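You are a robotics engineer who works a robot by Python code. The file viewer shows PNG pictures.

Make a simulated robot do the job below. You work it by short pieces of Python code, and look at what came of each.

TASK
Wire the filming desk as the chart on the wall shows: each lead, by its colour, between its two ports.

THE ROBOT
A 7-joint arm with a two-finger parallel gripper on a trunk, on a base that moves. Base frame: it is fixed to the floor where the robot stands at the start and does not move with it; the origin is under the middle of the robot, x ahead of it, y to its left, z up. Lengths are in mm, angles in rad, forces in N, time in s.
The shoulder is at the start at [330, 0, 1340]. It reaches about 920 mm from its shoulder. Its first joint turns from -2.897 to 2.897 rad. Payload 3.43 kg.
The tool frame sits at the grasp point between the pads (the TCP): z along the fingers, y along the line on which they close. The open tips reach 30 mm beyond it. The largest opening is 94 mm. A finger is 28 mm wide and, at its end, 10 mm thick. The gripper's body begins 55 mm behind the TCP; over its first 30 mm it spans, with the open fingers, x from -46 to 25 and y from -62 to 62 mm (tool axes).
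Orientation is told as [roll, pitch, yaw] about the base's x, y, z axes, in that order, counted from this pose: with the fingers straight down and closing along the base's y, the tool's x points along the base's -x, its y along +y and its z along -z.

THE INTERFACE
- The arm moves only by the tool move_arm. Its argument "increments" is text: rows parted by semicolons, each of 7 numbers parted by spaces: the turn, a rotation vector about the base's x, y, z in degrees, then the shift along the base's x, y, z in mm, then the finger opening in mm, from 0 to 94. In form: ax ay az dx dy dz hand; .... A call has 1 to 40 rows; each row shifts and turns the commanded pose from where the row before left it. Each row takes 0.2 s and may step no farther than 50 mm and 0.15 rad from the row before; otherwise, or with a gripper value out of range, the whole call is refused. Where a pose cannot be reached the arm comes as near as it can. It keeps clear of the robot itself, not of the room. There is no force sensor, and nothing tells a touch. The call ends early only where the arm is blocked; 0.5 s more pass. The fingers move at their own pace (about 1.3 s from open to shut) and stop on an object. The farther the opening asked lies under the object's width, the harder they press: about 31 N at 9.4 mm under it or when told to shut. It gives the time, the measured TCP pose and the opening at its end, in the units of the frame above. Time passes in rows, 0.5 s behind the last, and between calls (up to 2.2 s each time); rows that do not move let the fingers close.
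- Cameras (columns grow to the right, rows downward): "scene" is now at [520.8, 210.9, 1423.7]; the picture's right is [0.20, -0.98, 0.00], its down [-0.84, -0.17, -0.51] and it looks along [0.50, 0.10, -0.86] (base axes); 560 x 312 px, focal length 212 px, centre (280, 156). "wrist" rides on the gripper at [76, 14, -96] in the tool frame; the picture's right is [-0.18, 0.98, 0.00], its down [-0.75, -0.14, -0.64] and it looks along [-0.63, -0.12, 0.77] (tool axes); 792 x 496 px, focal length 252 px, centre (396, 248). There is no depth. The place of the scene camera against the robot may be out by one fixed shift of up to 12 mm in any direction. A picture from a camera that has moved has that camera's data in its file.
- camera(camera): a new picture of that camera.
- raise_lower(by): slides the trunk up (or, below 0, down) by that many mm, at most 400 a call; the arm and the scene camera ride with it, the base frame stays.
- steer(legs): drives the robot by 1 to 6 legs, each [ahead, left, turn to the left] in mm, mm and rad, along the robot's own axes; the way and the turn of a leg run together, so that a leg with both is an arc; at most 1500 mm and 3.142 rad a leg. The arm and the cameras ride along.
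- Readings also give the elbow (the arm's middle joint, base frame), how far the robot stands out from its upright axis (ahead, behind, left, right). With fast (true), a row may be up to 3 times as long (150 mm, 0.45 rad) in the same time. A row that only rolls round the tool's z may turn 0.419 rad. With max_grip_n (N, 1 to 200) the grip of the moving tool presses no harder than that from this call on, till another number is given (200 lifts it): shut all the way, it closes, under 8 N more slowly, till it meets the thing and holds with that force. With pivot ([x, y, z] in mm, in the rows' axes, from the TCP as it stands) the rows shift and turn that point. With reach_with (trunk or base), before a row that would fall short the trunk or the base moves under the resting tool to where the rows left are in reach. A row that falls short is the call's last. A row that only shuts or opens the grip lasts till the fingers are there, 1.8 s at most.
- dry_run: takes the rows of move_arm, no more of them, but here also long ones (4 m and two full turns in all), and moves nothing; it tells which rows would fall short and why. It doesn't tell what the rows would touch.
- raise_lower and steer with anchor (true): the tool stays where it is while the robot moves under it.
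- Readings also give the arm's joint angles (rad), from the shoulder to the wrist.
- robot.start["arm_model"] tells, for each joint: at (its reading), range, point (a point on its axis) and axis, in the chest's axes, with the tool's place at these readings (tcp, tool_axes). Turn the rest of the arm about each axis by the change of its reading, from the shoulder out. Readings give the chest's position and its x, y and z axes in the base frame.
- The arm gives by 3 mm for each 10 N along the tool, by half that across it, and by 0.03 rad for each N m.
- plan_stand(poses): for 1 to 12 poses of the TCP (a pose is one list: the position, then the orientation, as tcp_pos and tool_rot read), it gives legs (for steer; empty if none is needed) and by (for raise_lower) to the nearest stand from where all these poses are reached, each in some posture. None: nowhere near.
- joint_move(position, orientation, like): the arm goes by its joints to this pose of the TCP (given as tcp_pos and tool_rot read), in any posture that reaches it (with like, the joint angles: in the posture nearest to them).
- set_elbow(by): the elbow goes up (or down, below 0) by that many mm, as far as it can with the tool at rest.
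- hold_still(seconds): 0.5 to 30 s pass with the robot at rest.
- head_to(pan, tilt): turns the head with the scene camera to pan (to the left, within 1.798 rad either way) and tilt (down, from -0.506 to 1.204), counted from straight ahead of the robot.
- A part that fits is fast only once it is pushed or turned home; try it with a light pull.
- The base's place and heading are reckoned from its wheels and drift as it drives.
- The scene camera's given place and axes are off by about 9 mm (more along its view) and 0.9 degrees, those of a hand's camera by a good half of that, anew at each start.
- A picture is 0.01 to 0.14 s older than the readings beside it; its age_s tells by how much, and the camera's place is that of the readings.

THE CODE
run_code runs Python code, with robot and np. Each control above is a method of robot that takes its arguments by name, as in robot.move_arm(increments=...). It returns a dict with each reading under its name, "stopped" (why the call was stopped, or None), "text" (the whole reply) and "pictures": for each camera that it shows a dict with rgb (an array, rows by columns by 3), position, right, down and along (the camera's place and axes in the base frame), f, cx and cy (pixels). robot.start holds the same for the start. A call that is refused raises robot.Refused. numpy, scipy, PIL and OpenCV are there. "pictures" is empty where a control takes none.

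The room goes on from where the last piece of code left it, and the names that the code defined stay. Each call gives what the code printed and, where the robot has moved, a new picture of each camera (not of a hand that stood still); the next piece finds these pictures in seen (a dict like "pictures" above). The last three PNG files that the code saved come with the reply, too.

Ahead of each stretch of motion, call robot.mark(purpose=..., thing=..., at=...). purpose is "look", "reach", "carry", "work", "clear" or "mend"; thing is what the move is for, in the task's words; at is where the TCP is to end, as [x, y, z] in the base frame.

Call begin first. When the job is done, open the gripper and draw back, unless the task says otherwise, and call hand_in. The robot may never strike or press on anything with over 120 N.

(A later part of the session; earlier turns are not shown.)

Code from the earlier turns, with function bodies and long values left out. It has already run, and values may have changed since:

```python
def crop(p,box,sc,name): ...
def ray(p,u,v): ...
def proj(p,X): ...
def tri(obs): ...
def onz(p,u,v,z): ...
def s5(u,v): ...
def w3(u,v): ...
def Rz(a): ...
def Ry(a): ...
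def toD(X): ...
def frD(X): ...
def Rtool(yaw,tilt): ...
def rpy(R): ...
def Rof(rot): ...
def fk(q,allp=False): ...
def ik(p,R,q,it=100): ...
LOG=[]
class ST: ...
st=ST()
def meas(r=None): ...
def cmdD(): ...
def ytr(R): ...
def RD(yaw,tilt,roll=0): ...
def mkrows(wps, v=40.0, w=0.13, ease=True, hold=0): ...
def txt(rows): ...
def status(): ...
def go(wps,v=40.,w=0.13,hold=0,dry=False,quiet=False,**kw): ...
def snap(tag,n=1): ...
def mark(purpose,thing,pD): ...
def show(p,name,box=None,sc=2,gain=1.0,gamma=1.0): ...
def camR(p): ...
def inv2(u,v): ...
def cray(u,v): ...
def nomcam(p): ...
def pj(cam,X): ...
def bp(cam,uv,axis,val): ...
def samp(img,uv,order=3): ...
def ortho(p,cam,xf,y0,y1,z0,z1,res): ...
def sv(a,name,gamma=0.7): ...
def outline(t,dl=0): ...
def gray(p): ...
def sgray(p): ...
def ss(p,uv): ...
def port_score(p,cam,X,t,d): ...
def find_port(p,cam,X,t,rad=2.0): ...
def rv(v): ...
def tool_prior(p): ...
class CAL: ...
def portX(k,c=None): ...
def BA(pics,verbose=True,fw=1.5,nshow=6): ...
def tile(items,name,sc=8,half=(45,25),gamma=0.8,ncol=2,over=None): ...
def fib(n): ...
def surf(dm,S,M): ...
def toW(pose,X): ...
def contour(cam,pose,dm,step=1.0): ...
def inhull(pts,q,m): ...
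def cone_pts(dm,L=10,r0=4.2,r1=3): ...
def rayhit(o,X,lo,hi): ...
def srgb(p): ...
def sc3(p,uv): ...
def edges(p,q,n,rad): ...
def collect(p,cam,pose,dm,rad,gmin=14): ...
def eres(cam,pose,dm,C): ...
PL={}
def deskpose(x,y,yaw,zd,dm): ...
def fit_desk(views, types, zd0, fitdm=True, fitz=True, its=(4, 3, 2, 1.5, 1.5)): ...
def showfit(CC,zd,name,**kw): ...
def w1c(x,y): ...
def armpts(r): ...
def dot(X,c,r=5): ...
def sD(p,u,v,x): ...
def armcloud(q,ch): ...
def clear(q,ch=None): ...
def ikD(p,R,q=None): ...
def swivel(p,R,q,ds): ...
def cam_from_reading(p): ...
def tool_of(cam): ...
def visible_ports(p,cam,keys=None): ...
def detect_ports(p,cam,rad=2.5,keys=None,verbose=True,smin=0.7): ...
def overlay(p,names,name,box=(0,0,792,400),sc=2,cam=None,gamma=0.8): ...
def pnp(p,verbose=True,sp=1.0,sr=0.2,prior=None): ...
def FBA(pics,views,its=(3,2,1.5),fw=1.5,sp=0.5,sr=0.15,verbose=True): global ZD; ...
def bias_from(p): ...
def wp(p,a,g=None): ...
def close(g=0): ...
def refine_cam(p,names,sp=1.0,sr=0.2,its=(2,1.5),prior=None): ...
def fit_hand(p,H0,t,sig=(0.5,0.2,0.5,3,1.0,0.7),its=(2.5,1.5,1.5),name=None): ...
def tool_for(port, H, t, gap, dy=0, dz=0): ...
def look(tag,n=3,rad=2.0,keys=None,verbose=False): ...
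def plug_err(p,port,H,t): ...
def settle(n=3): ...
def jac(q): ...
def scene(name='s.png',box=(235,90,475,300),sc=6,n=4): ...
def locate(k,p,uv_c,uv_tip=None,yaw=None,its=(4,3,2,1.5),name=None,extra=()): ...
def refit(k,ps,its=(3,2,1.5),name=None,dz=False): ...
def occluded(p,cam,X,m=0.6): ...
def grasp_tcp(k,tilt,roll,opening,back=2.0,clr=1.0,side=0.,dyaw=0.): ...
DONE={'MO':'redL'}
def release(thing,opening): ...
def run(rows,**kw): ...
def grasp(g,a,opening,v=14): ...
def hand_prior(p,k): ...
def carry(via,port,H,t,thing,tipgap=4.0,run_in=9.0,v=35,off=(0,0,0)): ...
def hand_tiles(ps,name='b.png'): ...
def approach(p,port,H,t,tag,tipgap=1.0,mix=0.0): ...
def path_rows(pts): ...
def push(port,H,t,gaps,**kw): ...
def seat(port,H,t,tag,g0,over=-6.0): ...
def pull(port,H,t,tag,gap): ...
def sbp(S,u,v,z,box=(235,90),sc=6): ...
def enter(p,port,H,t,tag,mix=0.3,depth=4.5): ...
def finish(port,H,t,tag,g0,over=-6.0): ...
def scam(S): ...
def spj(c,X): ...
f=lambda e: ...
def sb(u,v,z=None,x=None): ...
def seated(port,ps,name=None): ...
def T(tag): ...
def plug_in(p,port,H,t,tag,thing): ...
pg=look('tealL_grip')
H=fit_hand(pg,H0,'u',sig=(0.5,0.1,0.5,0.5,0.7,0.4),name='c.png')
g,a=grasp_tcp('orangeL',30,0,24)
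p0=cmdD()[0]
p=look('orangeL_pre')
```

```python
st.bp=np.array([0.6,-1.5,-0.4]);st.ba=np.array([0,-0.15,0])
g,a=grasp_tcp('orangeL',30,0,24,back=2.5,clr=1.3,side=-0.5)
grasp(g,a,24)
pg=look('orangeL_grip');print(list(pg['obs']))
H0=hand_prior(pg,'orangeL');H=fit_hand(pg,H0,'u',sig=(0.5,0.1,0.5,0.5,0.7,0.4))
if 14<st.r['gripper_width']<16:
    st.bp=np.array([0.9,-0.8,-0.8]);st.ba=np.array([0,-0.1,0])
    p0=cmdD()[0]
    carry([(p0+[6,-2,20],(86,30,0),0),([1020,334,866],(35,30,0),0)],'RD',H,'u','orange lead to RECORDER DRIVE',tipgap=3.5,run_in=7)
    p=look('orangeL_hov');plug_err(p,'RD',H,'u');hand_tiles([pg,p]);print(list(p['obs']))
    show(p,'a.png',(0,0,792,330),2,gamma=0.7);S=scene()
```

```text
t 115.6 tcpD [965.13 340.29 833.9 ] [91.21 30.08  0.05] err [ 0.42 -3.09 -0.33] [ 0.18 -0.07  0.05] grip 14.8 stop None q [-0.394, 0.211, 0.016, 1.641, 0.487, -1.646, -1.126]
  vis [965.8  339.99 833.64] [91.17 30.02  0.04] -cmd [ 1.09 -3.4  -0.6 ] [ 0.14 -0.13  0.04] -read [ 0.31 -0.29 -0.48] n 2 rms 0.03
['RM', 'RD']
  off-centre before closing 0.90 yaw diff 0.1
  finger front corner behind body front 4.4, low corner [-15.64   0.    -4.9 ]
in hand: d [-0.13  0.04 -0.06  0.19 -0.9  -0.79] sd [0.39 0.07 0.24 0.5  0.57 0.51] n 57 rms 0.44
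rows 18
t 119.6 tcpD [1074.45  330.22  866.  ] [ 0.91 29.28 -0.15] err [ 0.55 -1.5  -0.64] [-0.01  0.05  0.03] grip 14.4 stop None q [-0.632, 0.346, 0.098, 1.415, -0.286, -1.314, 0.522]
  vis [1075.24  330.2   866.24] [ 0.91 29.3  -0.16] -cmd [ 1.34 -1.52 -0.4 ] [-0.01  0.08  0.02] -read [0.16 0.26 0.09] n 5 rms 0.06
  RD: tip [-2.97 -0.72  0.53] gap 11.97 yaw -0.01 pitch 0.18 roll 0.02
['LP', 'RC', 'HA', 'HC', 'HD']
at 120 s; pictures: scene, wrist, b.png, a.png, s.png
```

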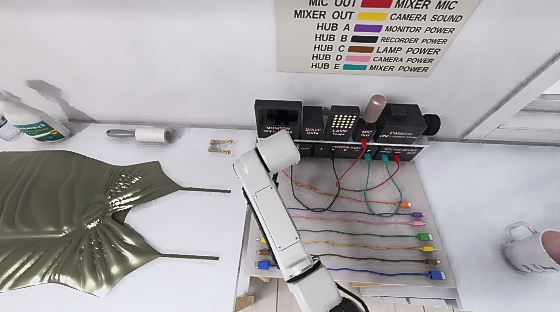

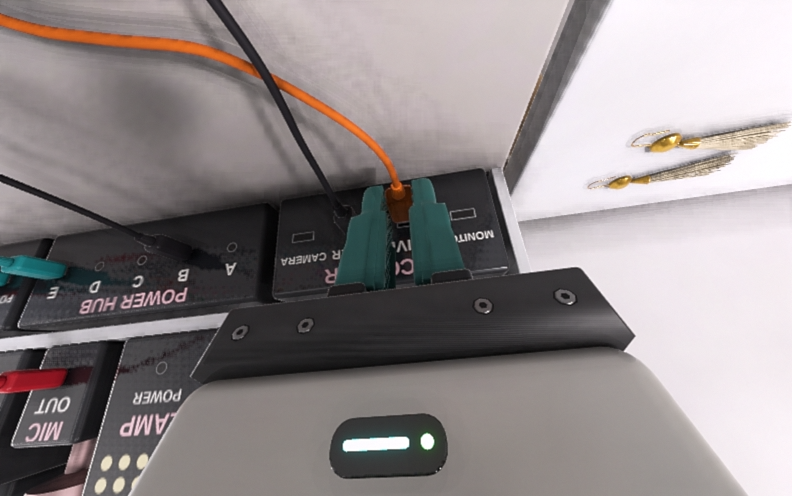

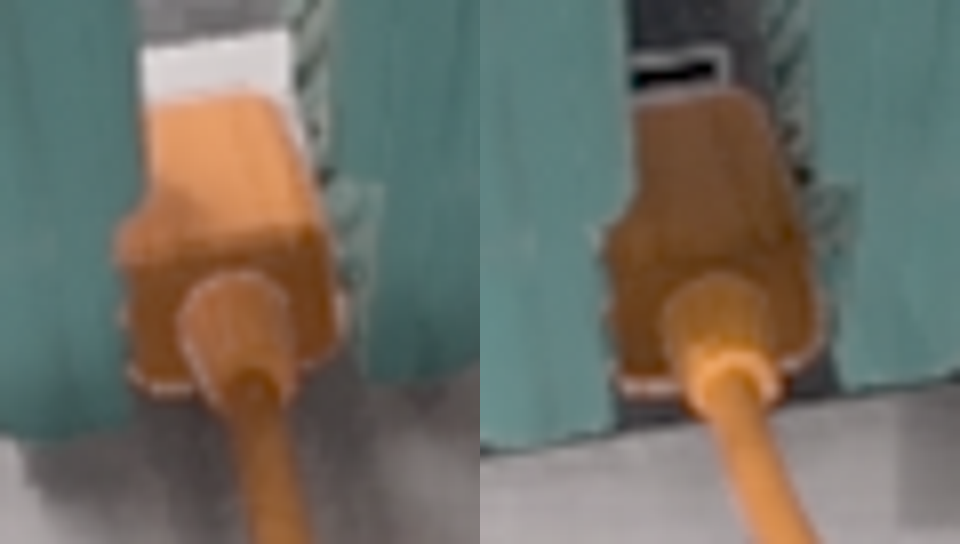

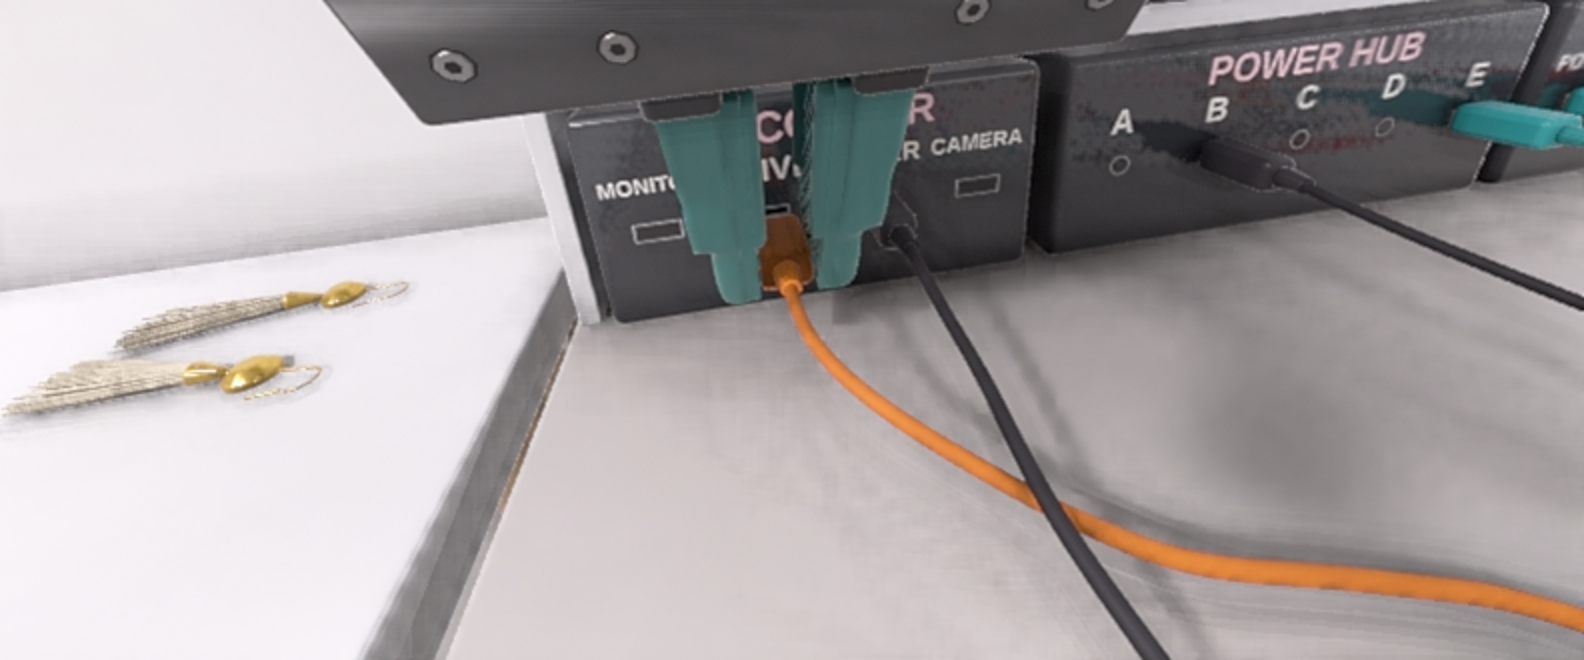

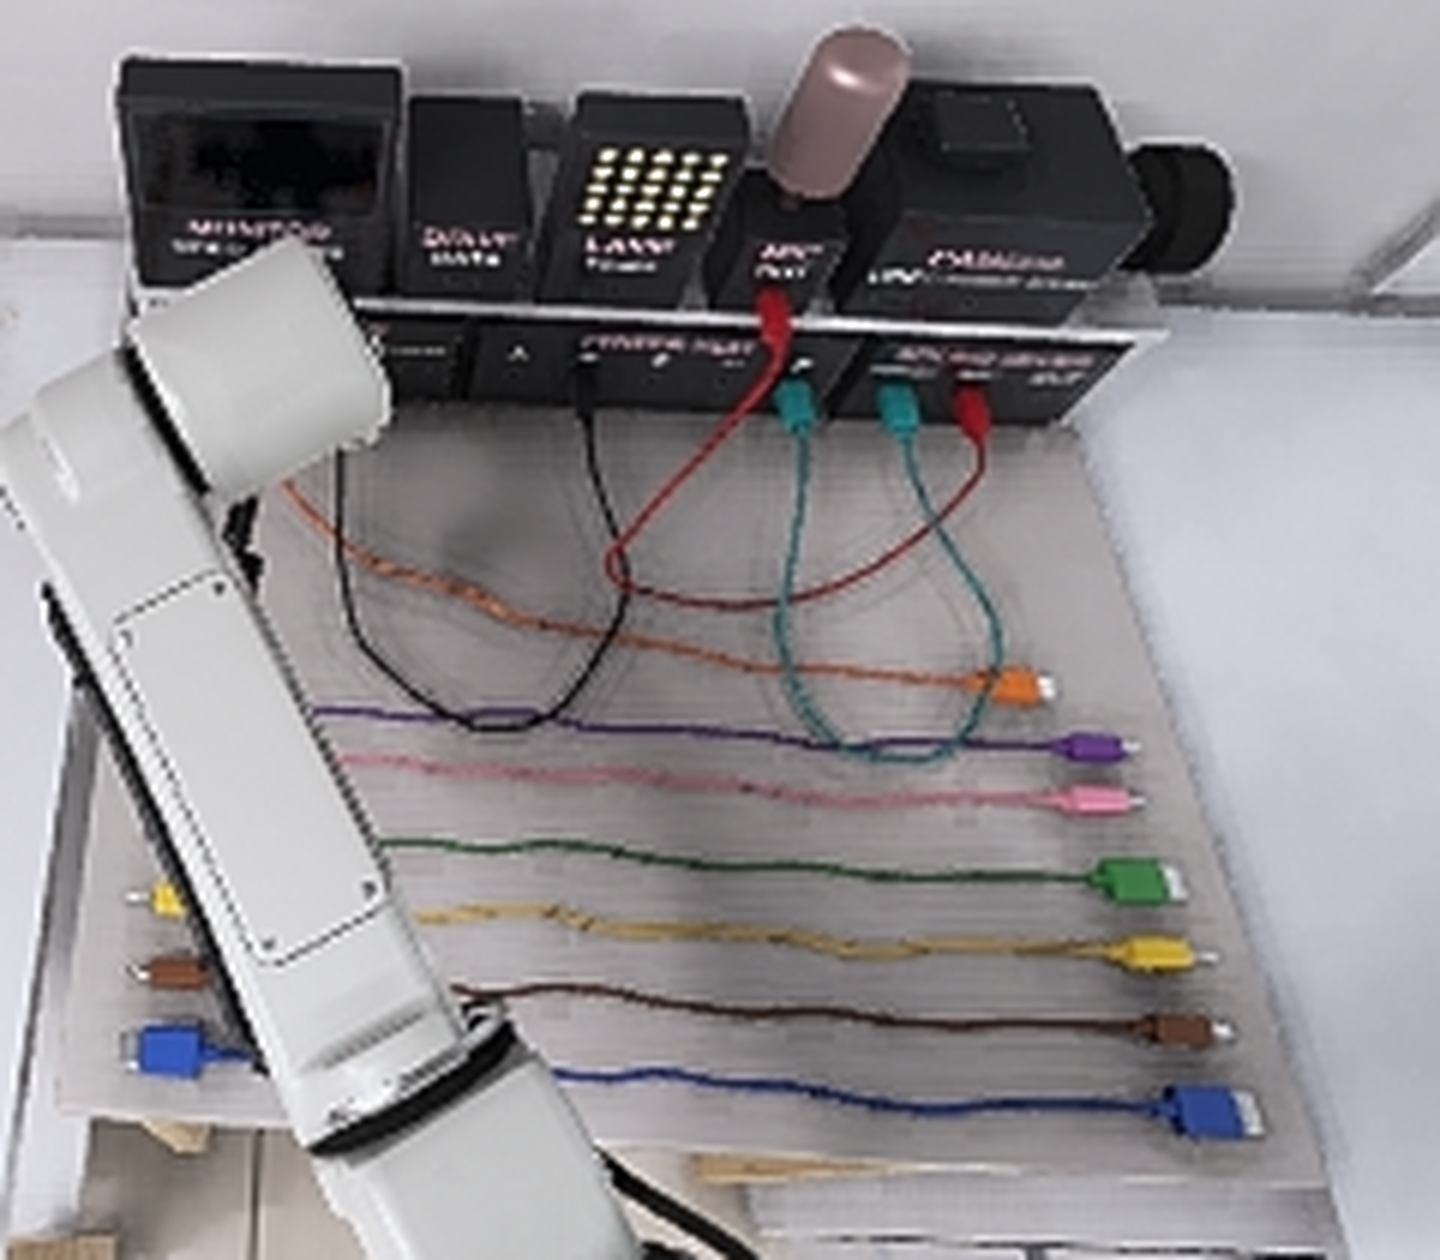

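```python
SIG=(0.5,0.08,0.45,0.4,0.35,0.12)
H=fit_hand(pg,H0,'u',sig=SIG);fit_hand(p,H0,'u',sig=SIG)
plug_in(p,'RD',H,'u','orangeL','orange lead into RECORDER DRIVE')
S=scene()
```

```text
in hand: d [-1.07 -0.12  0.44  0.08 -0.34 -0.04] sd [0.59 0.11 0.34 0.39 0.39 0.12] n 36 rms 0.45
in hand: d [-0.4   0.05  0.59 -0.1  -4.27  0.01] sd [0.51 0.08 0.31 0.4  0.78 0.12] n 33 rms 0.3
  RD: tip [-3.91 -0.6   0.82] gap 12.91 yaw 0.75 pitch -0.39 roll -0.09
  RD: tip [-3.91 -0.6   0.82] gap 12.91 yaw 0.75 pitch -0.39 roll -0.09
t 120.9 tcpD [1081.82  333.1   864.6 ] [-0.06 29.45 -0.25] err [-0.44  0.52 -1.07] [-0.24 -0.21 -0.16] grip 14.4 stop None q [-0.628, 0.367, 0.096, 1.379, -0.3, -1.302, 0.543]
  vis [1081.81  331.66  865.39] [-0.1  29.45 -0.28] -cmd [-0.44 -0.93 -0.28] [-0.28 -0.22 -0.19] -read [-0.49 -0.52  0.46] n 5 rms 0.03
  RD: tip [2.73 0.1  0.08] gap 6.27 yaw -0.27 pitch -0.24 roll -0.20
t 122.0 tcpD [1087.46  331.35  865.7 ] [ 0.2  28.88 -0.3 ] err [-5.29 -1.26  0.03] [ 0.02 -0.79 -0.21] grip 14.4 stop None q [-0.62, 0.387, 0.098, 1.354, -0.291, -1.302, 0.529]
  vis [1087.22  331.53  865.86] [ 0.15 28.87 -0.28] -cmd [-5.53 -1.08  0.18] [-0.02 -0.79 -0.19] -read [-0.21  0.49  0.4 ] n 5 rms 0.05
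  RD: tip [7.86 0.13 0.15] gap 1.14 yaw -0.02 pitch -0.82 roll -0.21
NOT HOME
at 122 s; pictures: scene, wrist, b.png, s.png
```

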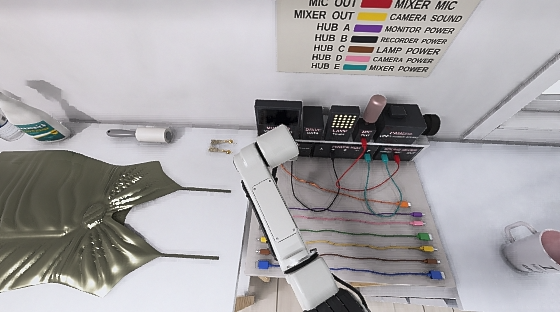

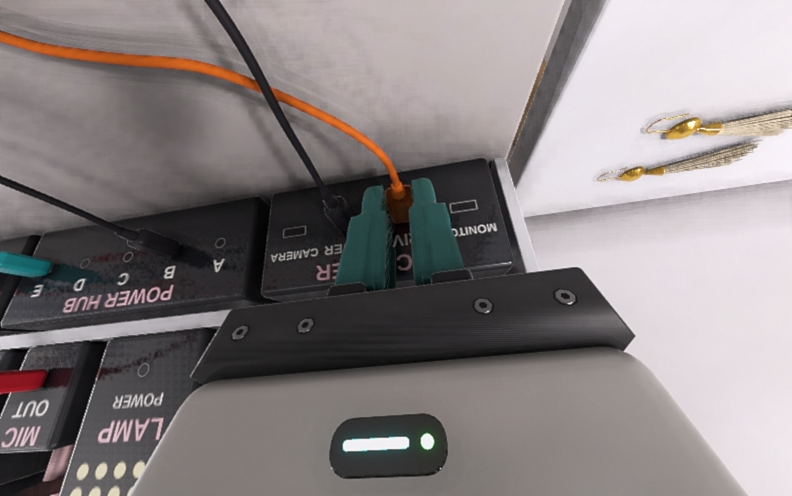

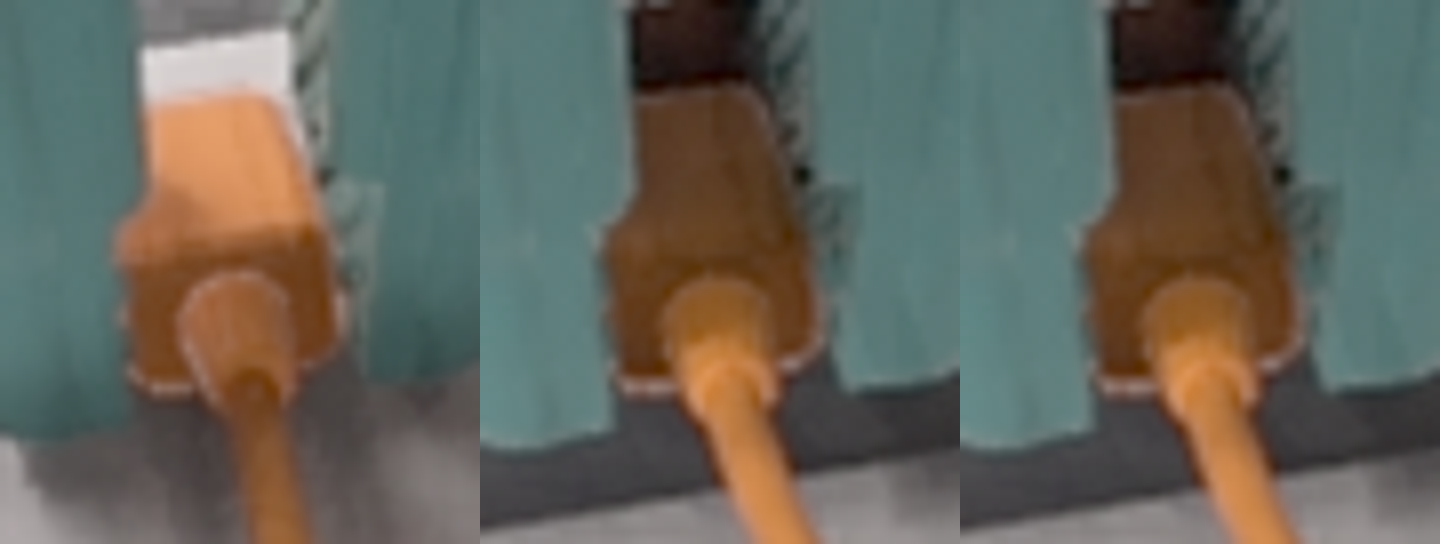

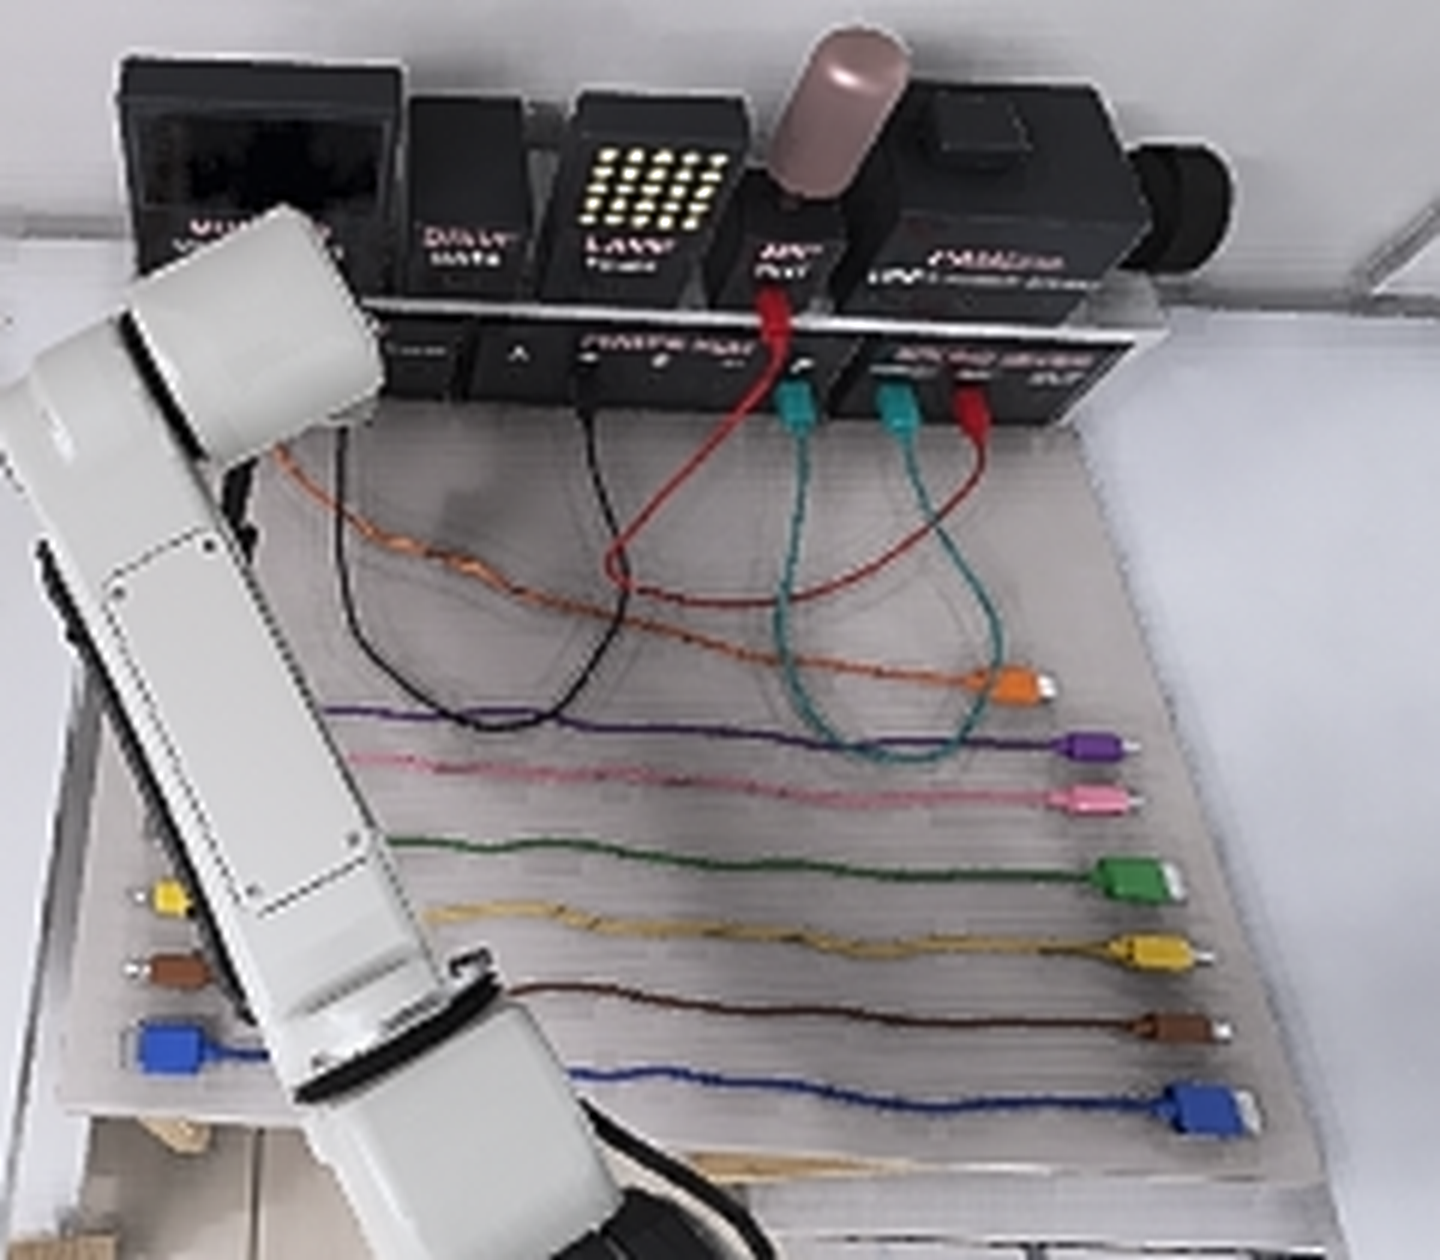

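```python
push('RD',H,'u',[-8,-8])
p=look('orangeL_home2');e,gap=plug_err(p,'RD',H,'u');plug_err(p,'RD',H0,'u')
p,g2=pull('RD',H,'u','orangeL',gap)
hand_tiles([pg,LOG[-2],LOG[-1]])
SIG=(0.15,0.05,0.25,0.4,0.3,0.1)
```

```text
t 122.5 tcpD [1087.59  331.43  865.9 ] [ 0.2  28.59 -0.4 ] err [-7.17 -1.19  0.23] [ 0.03 -1.07 -0.31] grip 14.4 stop None q [-0.618, 0.391, 0.098, 1.351, -0.288, -1.307, 0.525]
  vis [1087.59  331.5   865.91] [ 0.15 28.58 -0.36] -cmd [-7.16 -1.12  0.24] [-0.02 -1.09 -0.27] -read [-0.05  0.34 -0.52] n 5 rms 0.06
  RD: tip [ 8.08  0.05 -0.  ] gap 0.92 yaw -0.02 pitch -1.11 roll -0.29
  RD: tip [ 9.14  0.18 -0.6 ] gap -0.14 yaw 0.01 pitch -1.45 roll -0.36
t 123.3 tcpD [1086.88  331.9   864.9 ] [ 0.19 29.79  0.1 ] err [ 2.74 -0.69 -0.77] [0.02 0.13 0.19] grip 14.4 stop None q [-0.623, 0.372, 0.096, 1.372, -0.295, -1.285, 0.536]
  vis [1086.81  331.22  865.17] [ 0.18 29.92  0.06] -cmd [ 2.67 -1.37 -0.5 ] [0.01 0.26 0.15] -read [-0.09  0.    0.3 ] n 5 rms 0.04
  RD: tip [7.96 0.01 0.17] gap 1.04 yaw 0.02 pitch 0.23 roll 0.14
at 123 s; pictures: scene, wrist, b.png
```

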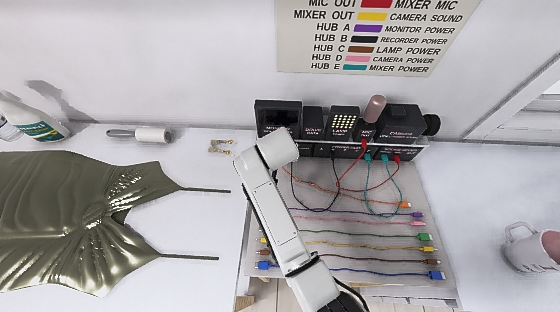

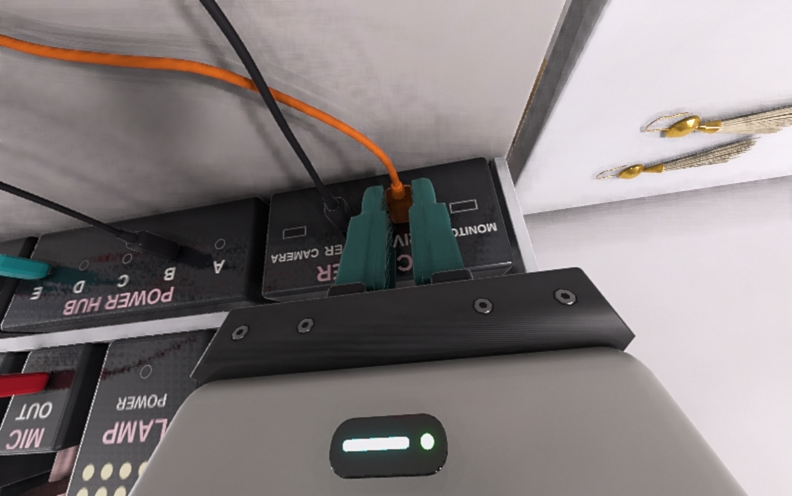

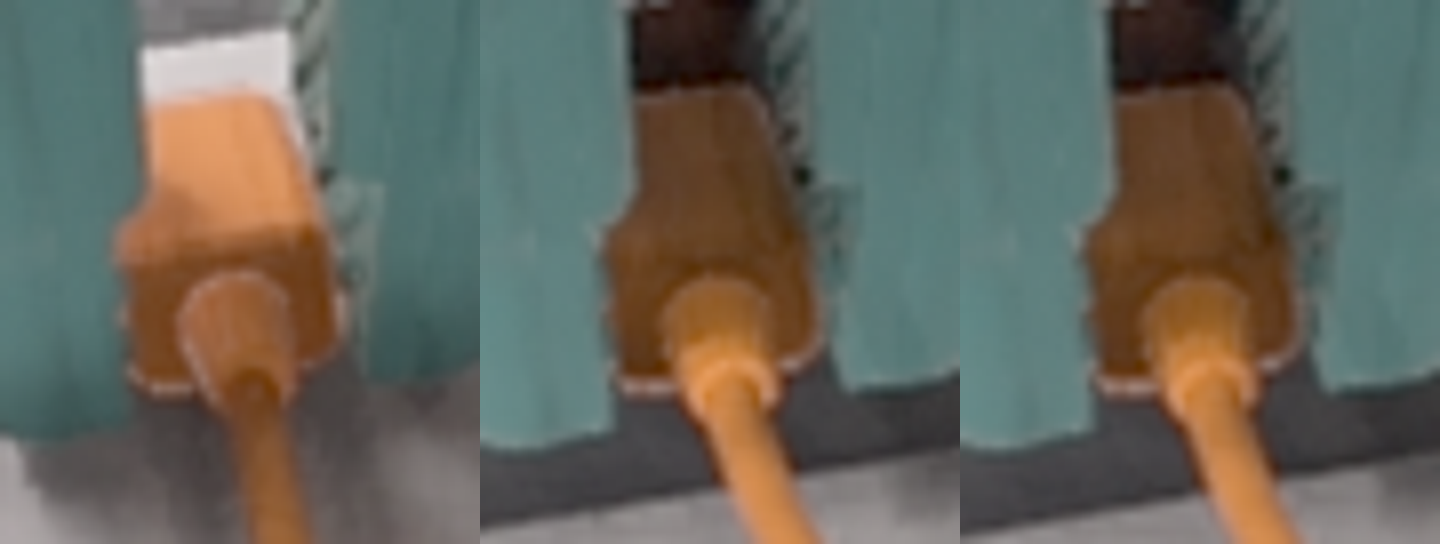

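```python
DONE['RD']='orangeL'
X=sb(1017,686,806);print(X);PL['orangeR']=np.array([X[0],X[1],-92.])
release('orange lead at RECORDER DRIVE',23)
st.bp=np.array([1.0,-1.3,-0.3]);st.ba=np.array([0,-0.15,0])
g,a=grasp_tcp('orangeR',28,0,24);print(g,a)
mark('reach','orange lead, right plug',g)
p0=cmdD()[0]
go([(p0+[-22,0,30],(0,30,0),23),([975,215,940],(-22,30,0),24),([950,30,925],(-70,28,0),24),wp(g+[0,-4,30],a,24)],v=42,hold=1)
print(clear(st.r['joint angles']),st.r['elbow'])
p=look('orangeR_pre');overlay(p,['orangeR','purpleR'],'a.png',(200,20,700,320),3)
refit('orangeR',[p],its=(6,4,3,2,1.5),name='b.png')
```

```text
[963.01 -49.73 806.  ]
t 124.2 tcpD [1085.38  331.64  864.7 ] [ 0.17 29.39 -0.05] err [ 1.24 -0.95 -0.97] [-0.01 -0.27  0.04] grip 22.8 stop None q [-0.621, 0.374, 0.098, 1.368, -0.291, -1.292, 0.532]
[963.55 -34.3  833.61] [-92.  28.   0.]
t 128.0 tcpD [964.19 -38.08 862.6 ] [-91.96  27.9   -0.15] err [ 1.64 -1.08 -1.31] [ 0.04 -0.25 -0.15] grip 23.8 stop None q [-0.318, 0.248, 0.424, 1.532, -0.593, -1.7, 1.407]
(np.float64(92.0), array([1028.,  144., 1003.]), array([ 967.,   58., 1044.]), np.float64(931.0)) [599.8, 296.3, 991.3]
  vis [964.62 -38.26 862.95] [-91.98  27.91  -0.16] -cmd [ 2.07 -1.26 -0.97] [ 0.02 -0.24 -0.16] -read [0.29 0.22 0.07] n 1 rms 0.00
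   orangeR [963.73 -45.88 -93.36  -0.  ] [(98, 0.39)]
at 128 s; pictures: scene, wrist, a.png, b.png
```

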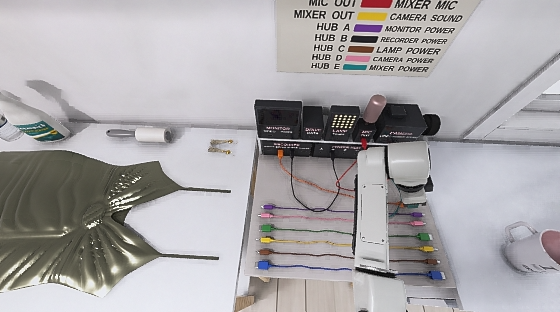

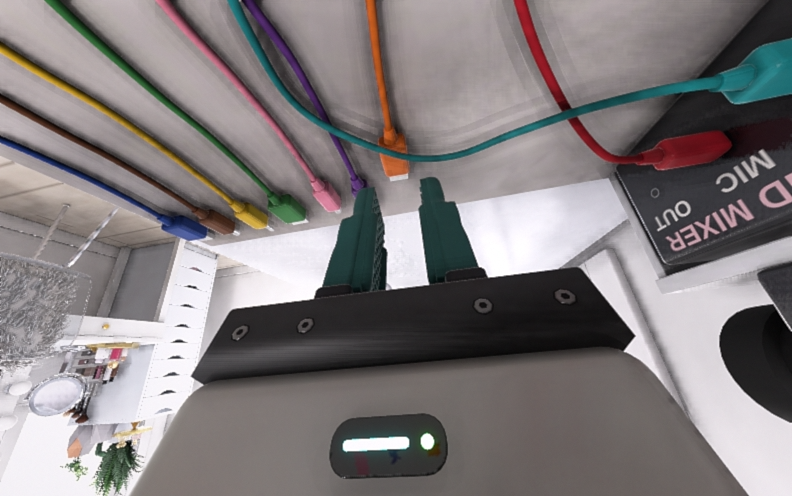

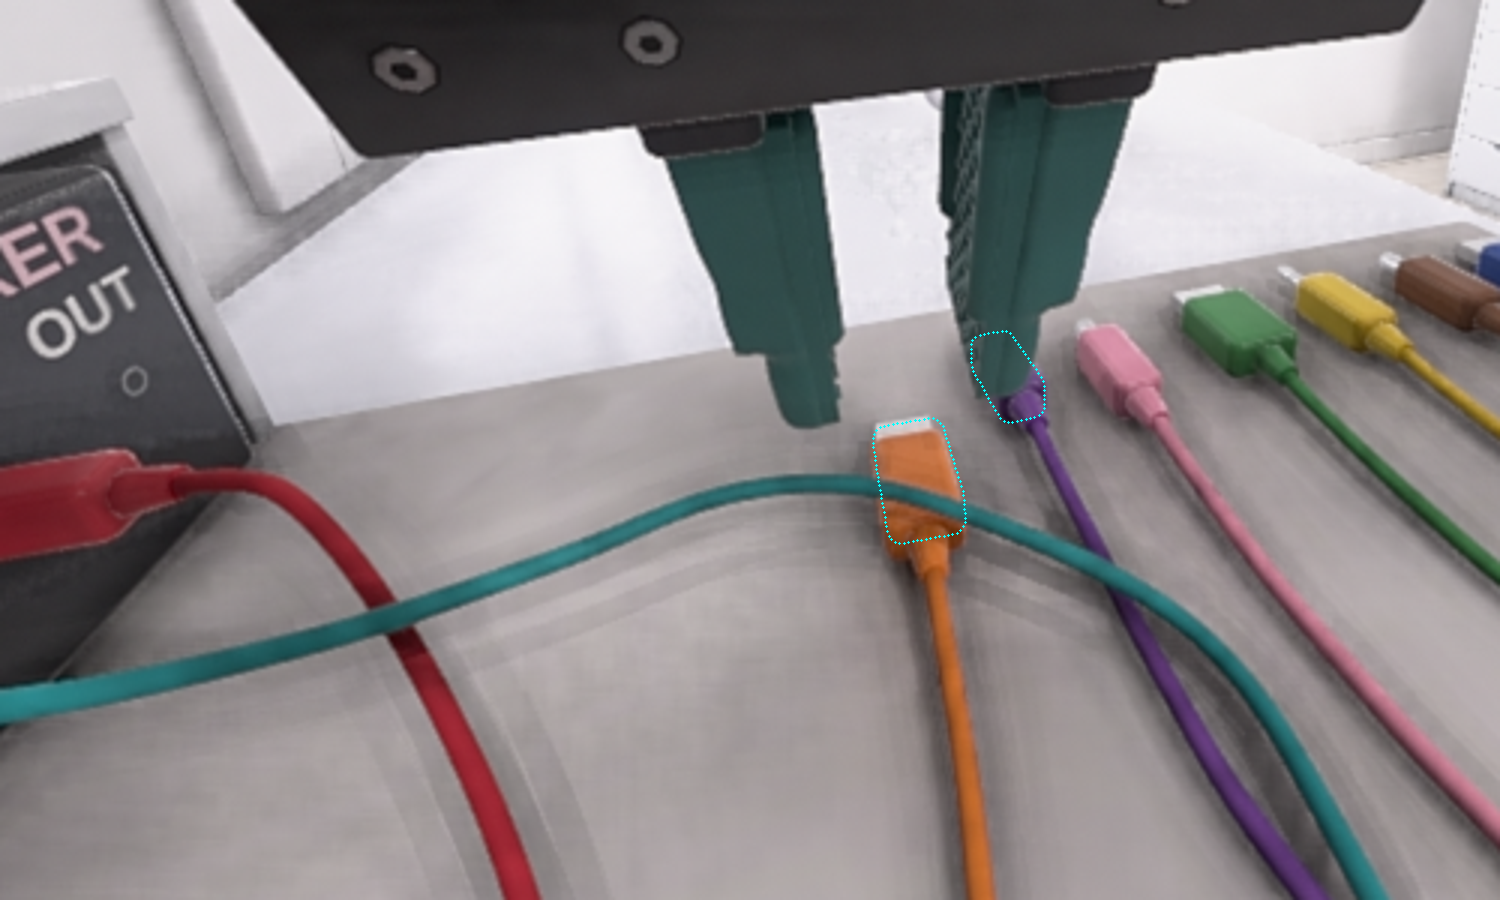

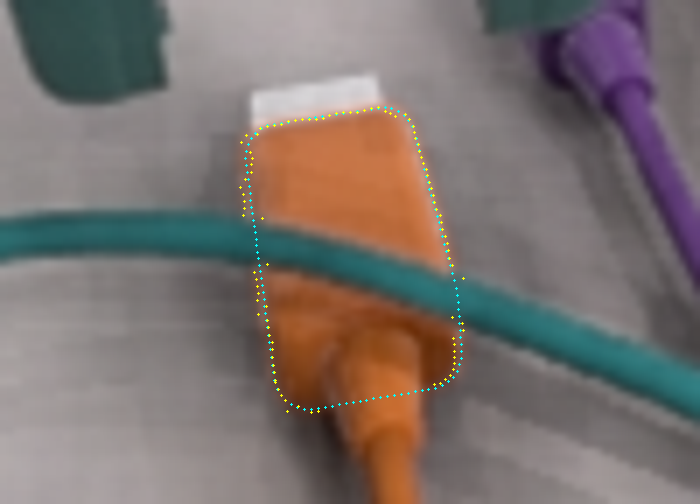

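```python
for z in(813,818,825): print(bp(p['cam'],(700-880/3,320-490/3),2,z),sb(998,680,z))
st.bp=np.array([1.4,-1.3,-0.6]);st.ba=np.array([0,-0.2,0])
g,a=grasp_tcp('orangeR',28,0,24,back=2.0,clr=1.4)
fw=Rz(np.radians(a[0]))[:,0]
go([wp(g+fw*15+[0,0,14],a,24),wp(g+fw*12+[0,0,2],a,24),wp(g,a,24)],v=11,hold=1)
p=look('orangeR_low');overlay(p,['orangeR','purpleR'],'a.png',(300,110,500,260),6)
```

```text
[971.62 -39.88 813.  ] [962.93 -36.99 813.  ]
[971.97 -34.36 818.  ] [960.96 -34.1  818.  ]
[972.46 -26.62 825.  ] [958.21 -30.04 825.  ]
t 129.4 tcpD [965.06 -30.06 834.2 ] [-93.16  28.02  -0.15] err [ 1.83 -0.9  -0.41] [ 0.19 -0.18 -0.15] grip 23.8 stop None q [-0.33, 0.237, 0.419, 1.457, -0.586, -1.649, 1.489]
  vis [964.08 -30.23 834.6 ] [-93.19  28.03  -0.16] -cmd [ 0.85 -1.07 -0.02] [ 0.16 -0.17 -0.16] -read [-0.1  -0.15  0.22] n 1 rms 0.00
at 129 s; pictures: scene, wrist, a.png
```

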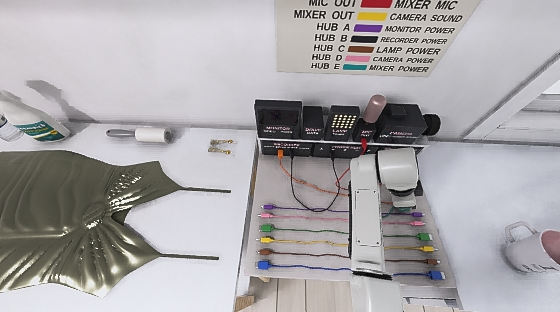

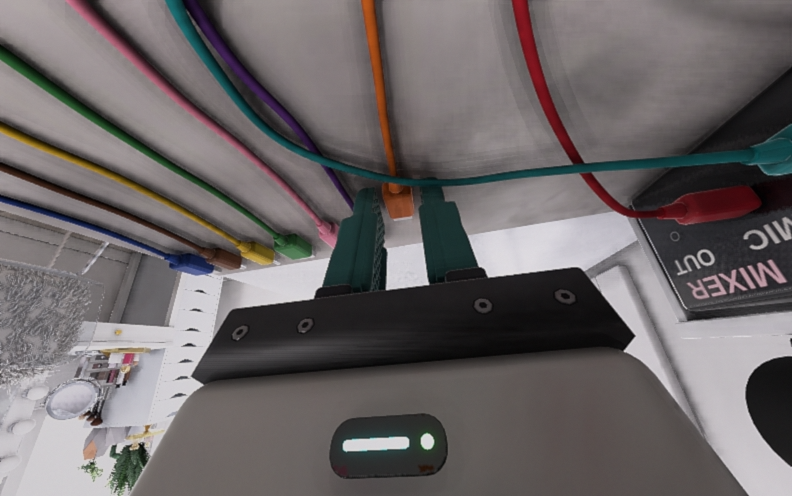

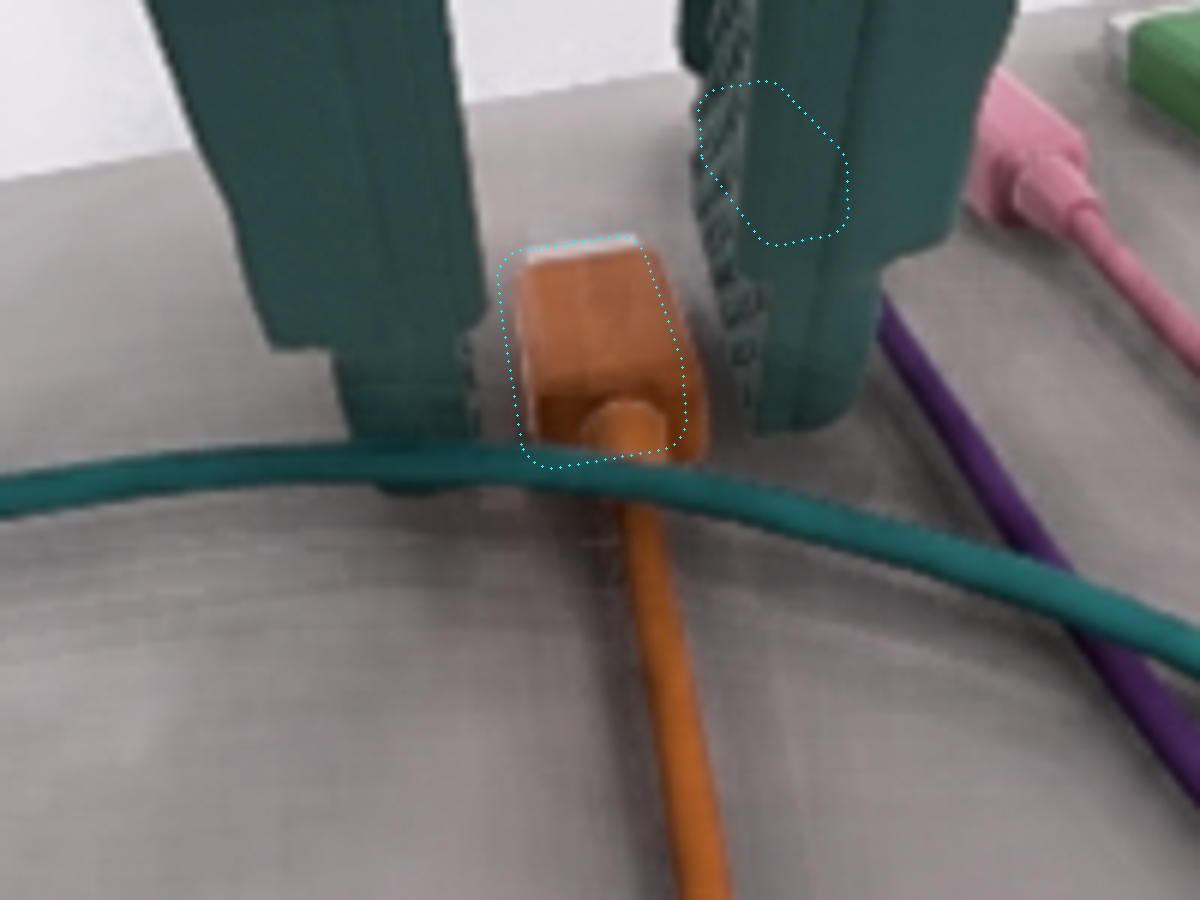

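```python
PL['orangeR']+=np.array([-1.7,2,0]);refit('orangeR',[p],its=(2.5,2,1.5),name='c.png')
bias_from(p);g,a=grasp_tcp('orangeR',28,0,24,back=2.3,clr=1.2);print(g,a,tool_of(p['cam'])[0])
rows,st.p,st.R,st.g=mkrows([wp(g,a,24)],v=14);rows.append(np.r_[np.zeros(6),0]);st.g=0;run(rows)
pg=look('orangeR_grip');H0=hand_prior(pg,'orangeR');H=fit_hand(pg,H0,'u',sig=(0.6,0.05,0.3,0.4,0.3,0.1),name='a.png')
```

```text
orangeR [962.46 -42.87 -92.07   0.  ] [(99, 0.25)]
[963.03 -27.13 833.81] [-92.07  28.     0.  ] [964.08 -30.23 834.6 ]
t 130.3 tcpD [963.13 -26.93 834.8 ] [-92.24  27.96   0.4 ] err [ 0.95 -0.87  0.97] [-0.   -0.21  0.25] grip 15.1 stop None q [-0.34, 0.223, 0.415, 1.477, -0.579, -1.644, 1.487]
  vis [963.43 -27.83 834.04] [-92.23  27.99   0.34] -cmd [ 1.25 -1.77  0.2 ] [ 0.   -0.19  0.19] -read [ 0.19  0.18 -0.06] n 1 rms 0.00
  off-centre before closing -0.58 yaw diff -0.2
  finger front corner behind body front 1.6, low corner [-13.35   0.    -4.61]
in hand: d [-2.16 -0.11  0.33  0.16 -0.1  -0.05] sd [0.54 0.08 0.31 0.41 0.3  0.11] n 60 rms 0.37
at 130 s; pictures: scene, wrist, c.png, a.png
```

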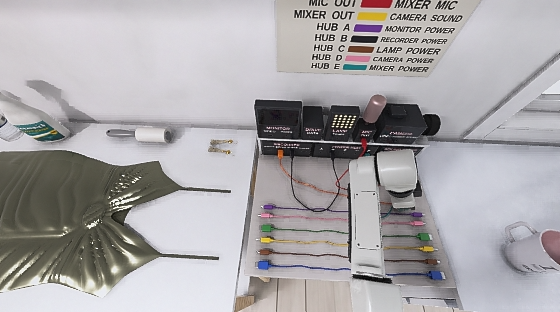

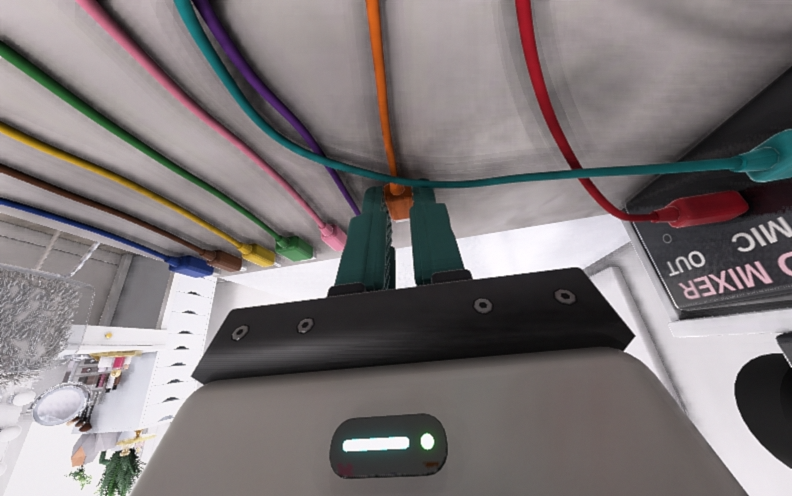

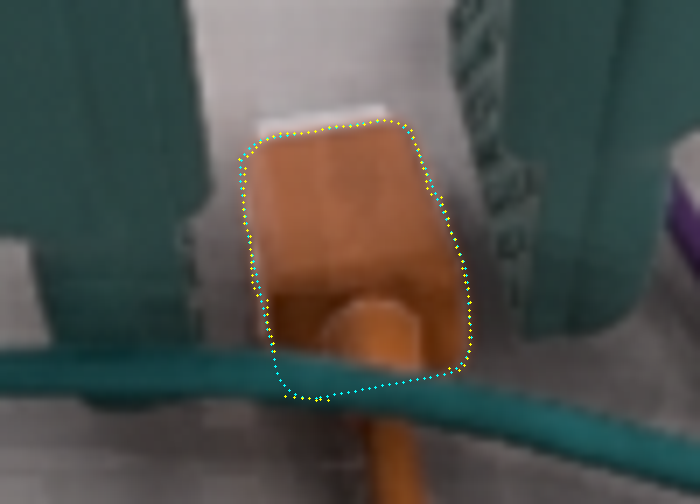

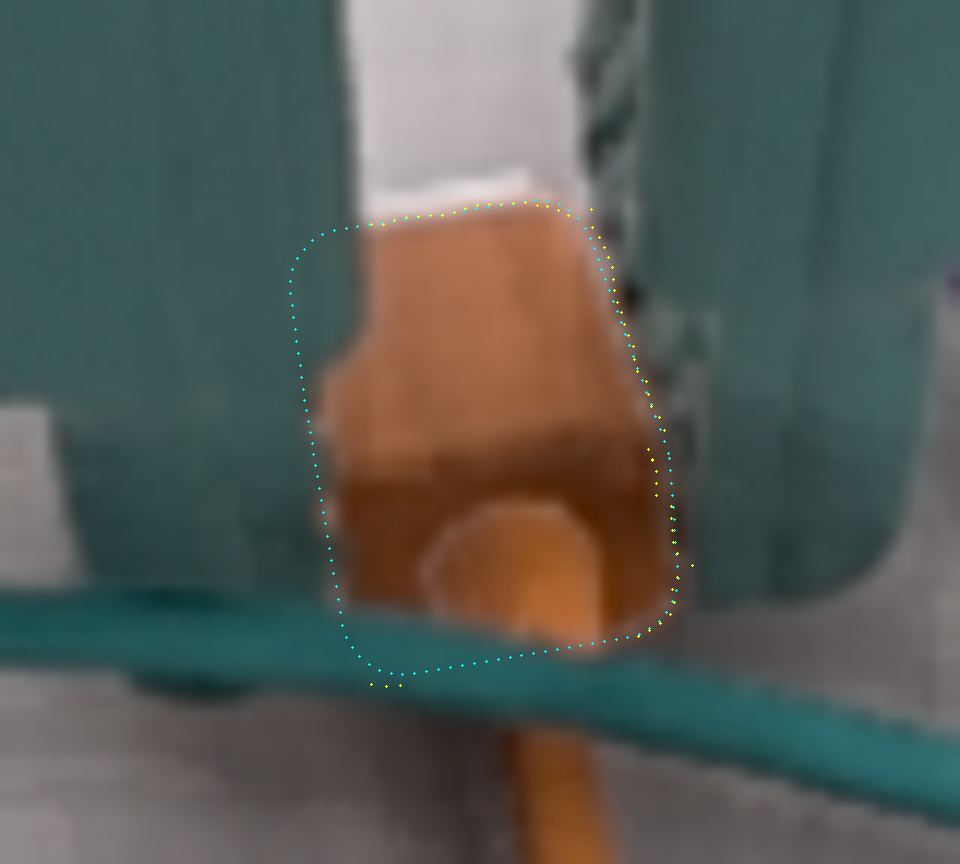

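```python
H=(H0[0]+H0[1]@np.array([-1.2,0,-0.12]),H0[1])
mark('carry','orange lead to DRIVE DATA',tool_for('DD',H,'u',0)[0])
W=[([948,-27,853],(-95,28,0),0),([888,15,860],(-105,28,0),0),([860,130,882],(-88,28,0),0),([880,240,920],(-48,28,0),0),([985,243,947],(-6,28,0),0)]
go(W,v=36,dry=True);go(W,v=36,hold=1);print(st.r['elbow'])
p=look('orangeR_way');show(p,'a.png',(0,0,792,330),2,gamma=0.7);S=scene();hand_tiles([pg,p])
```

```text
19 every row is in reach
t 135.3 tcpD [987.47 240.66 947.1 ] [-6.13 27.79 -0.05] err [ 2.47 -2.34  0.1 ] [-0.13 -0.21 -0.05] grip 15.1 stop None q [0.557, 0.222, -1.196, 2.005, -0.129, -1.731, 0.73]
[587.0, 244.9, 982.1]
  vis [987.52 241.01 947.01] [-6.2  27.78 -0.14] -cmd [ 2.52 -1.99  0.01] [-0.2  -0.22 -0.14] -read [ 0.39 -0.03 -0.08] n 7 rms 0.05
at 135 s; pictures: scene, wrist, a.png, s.png, b.png
```

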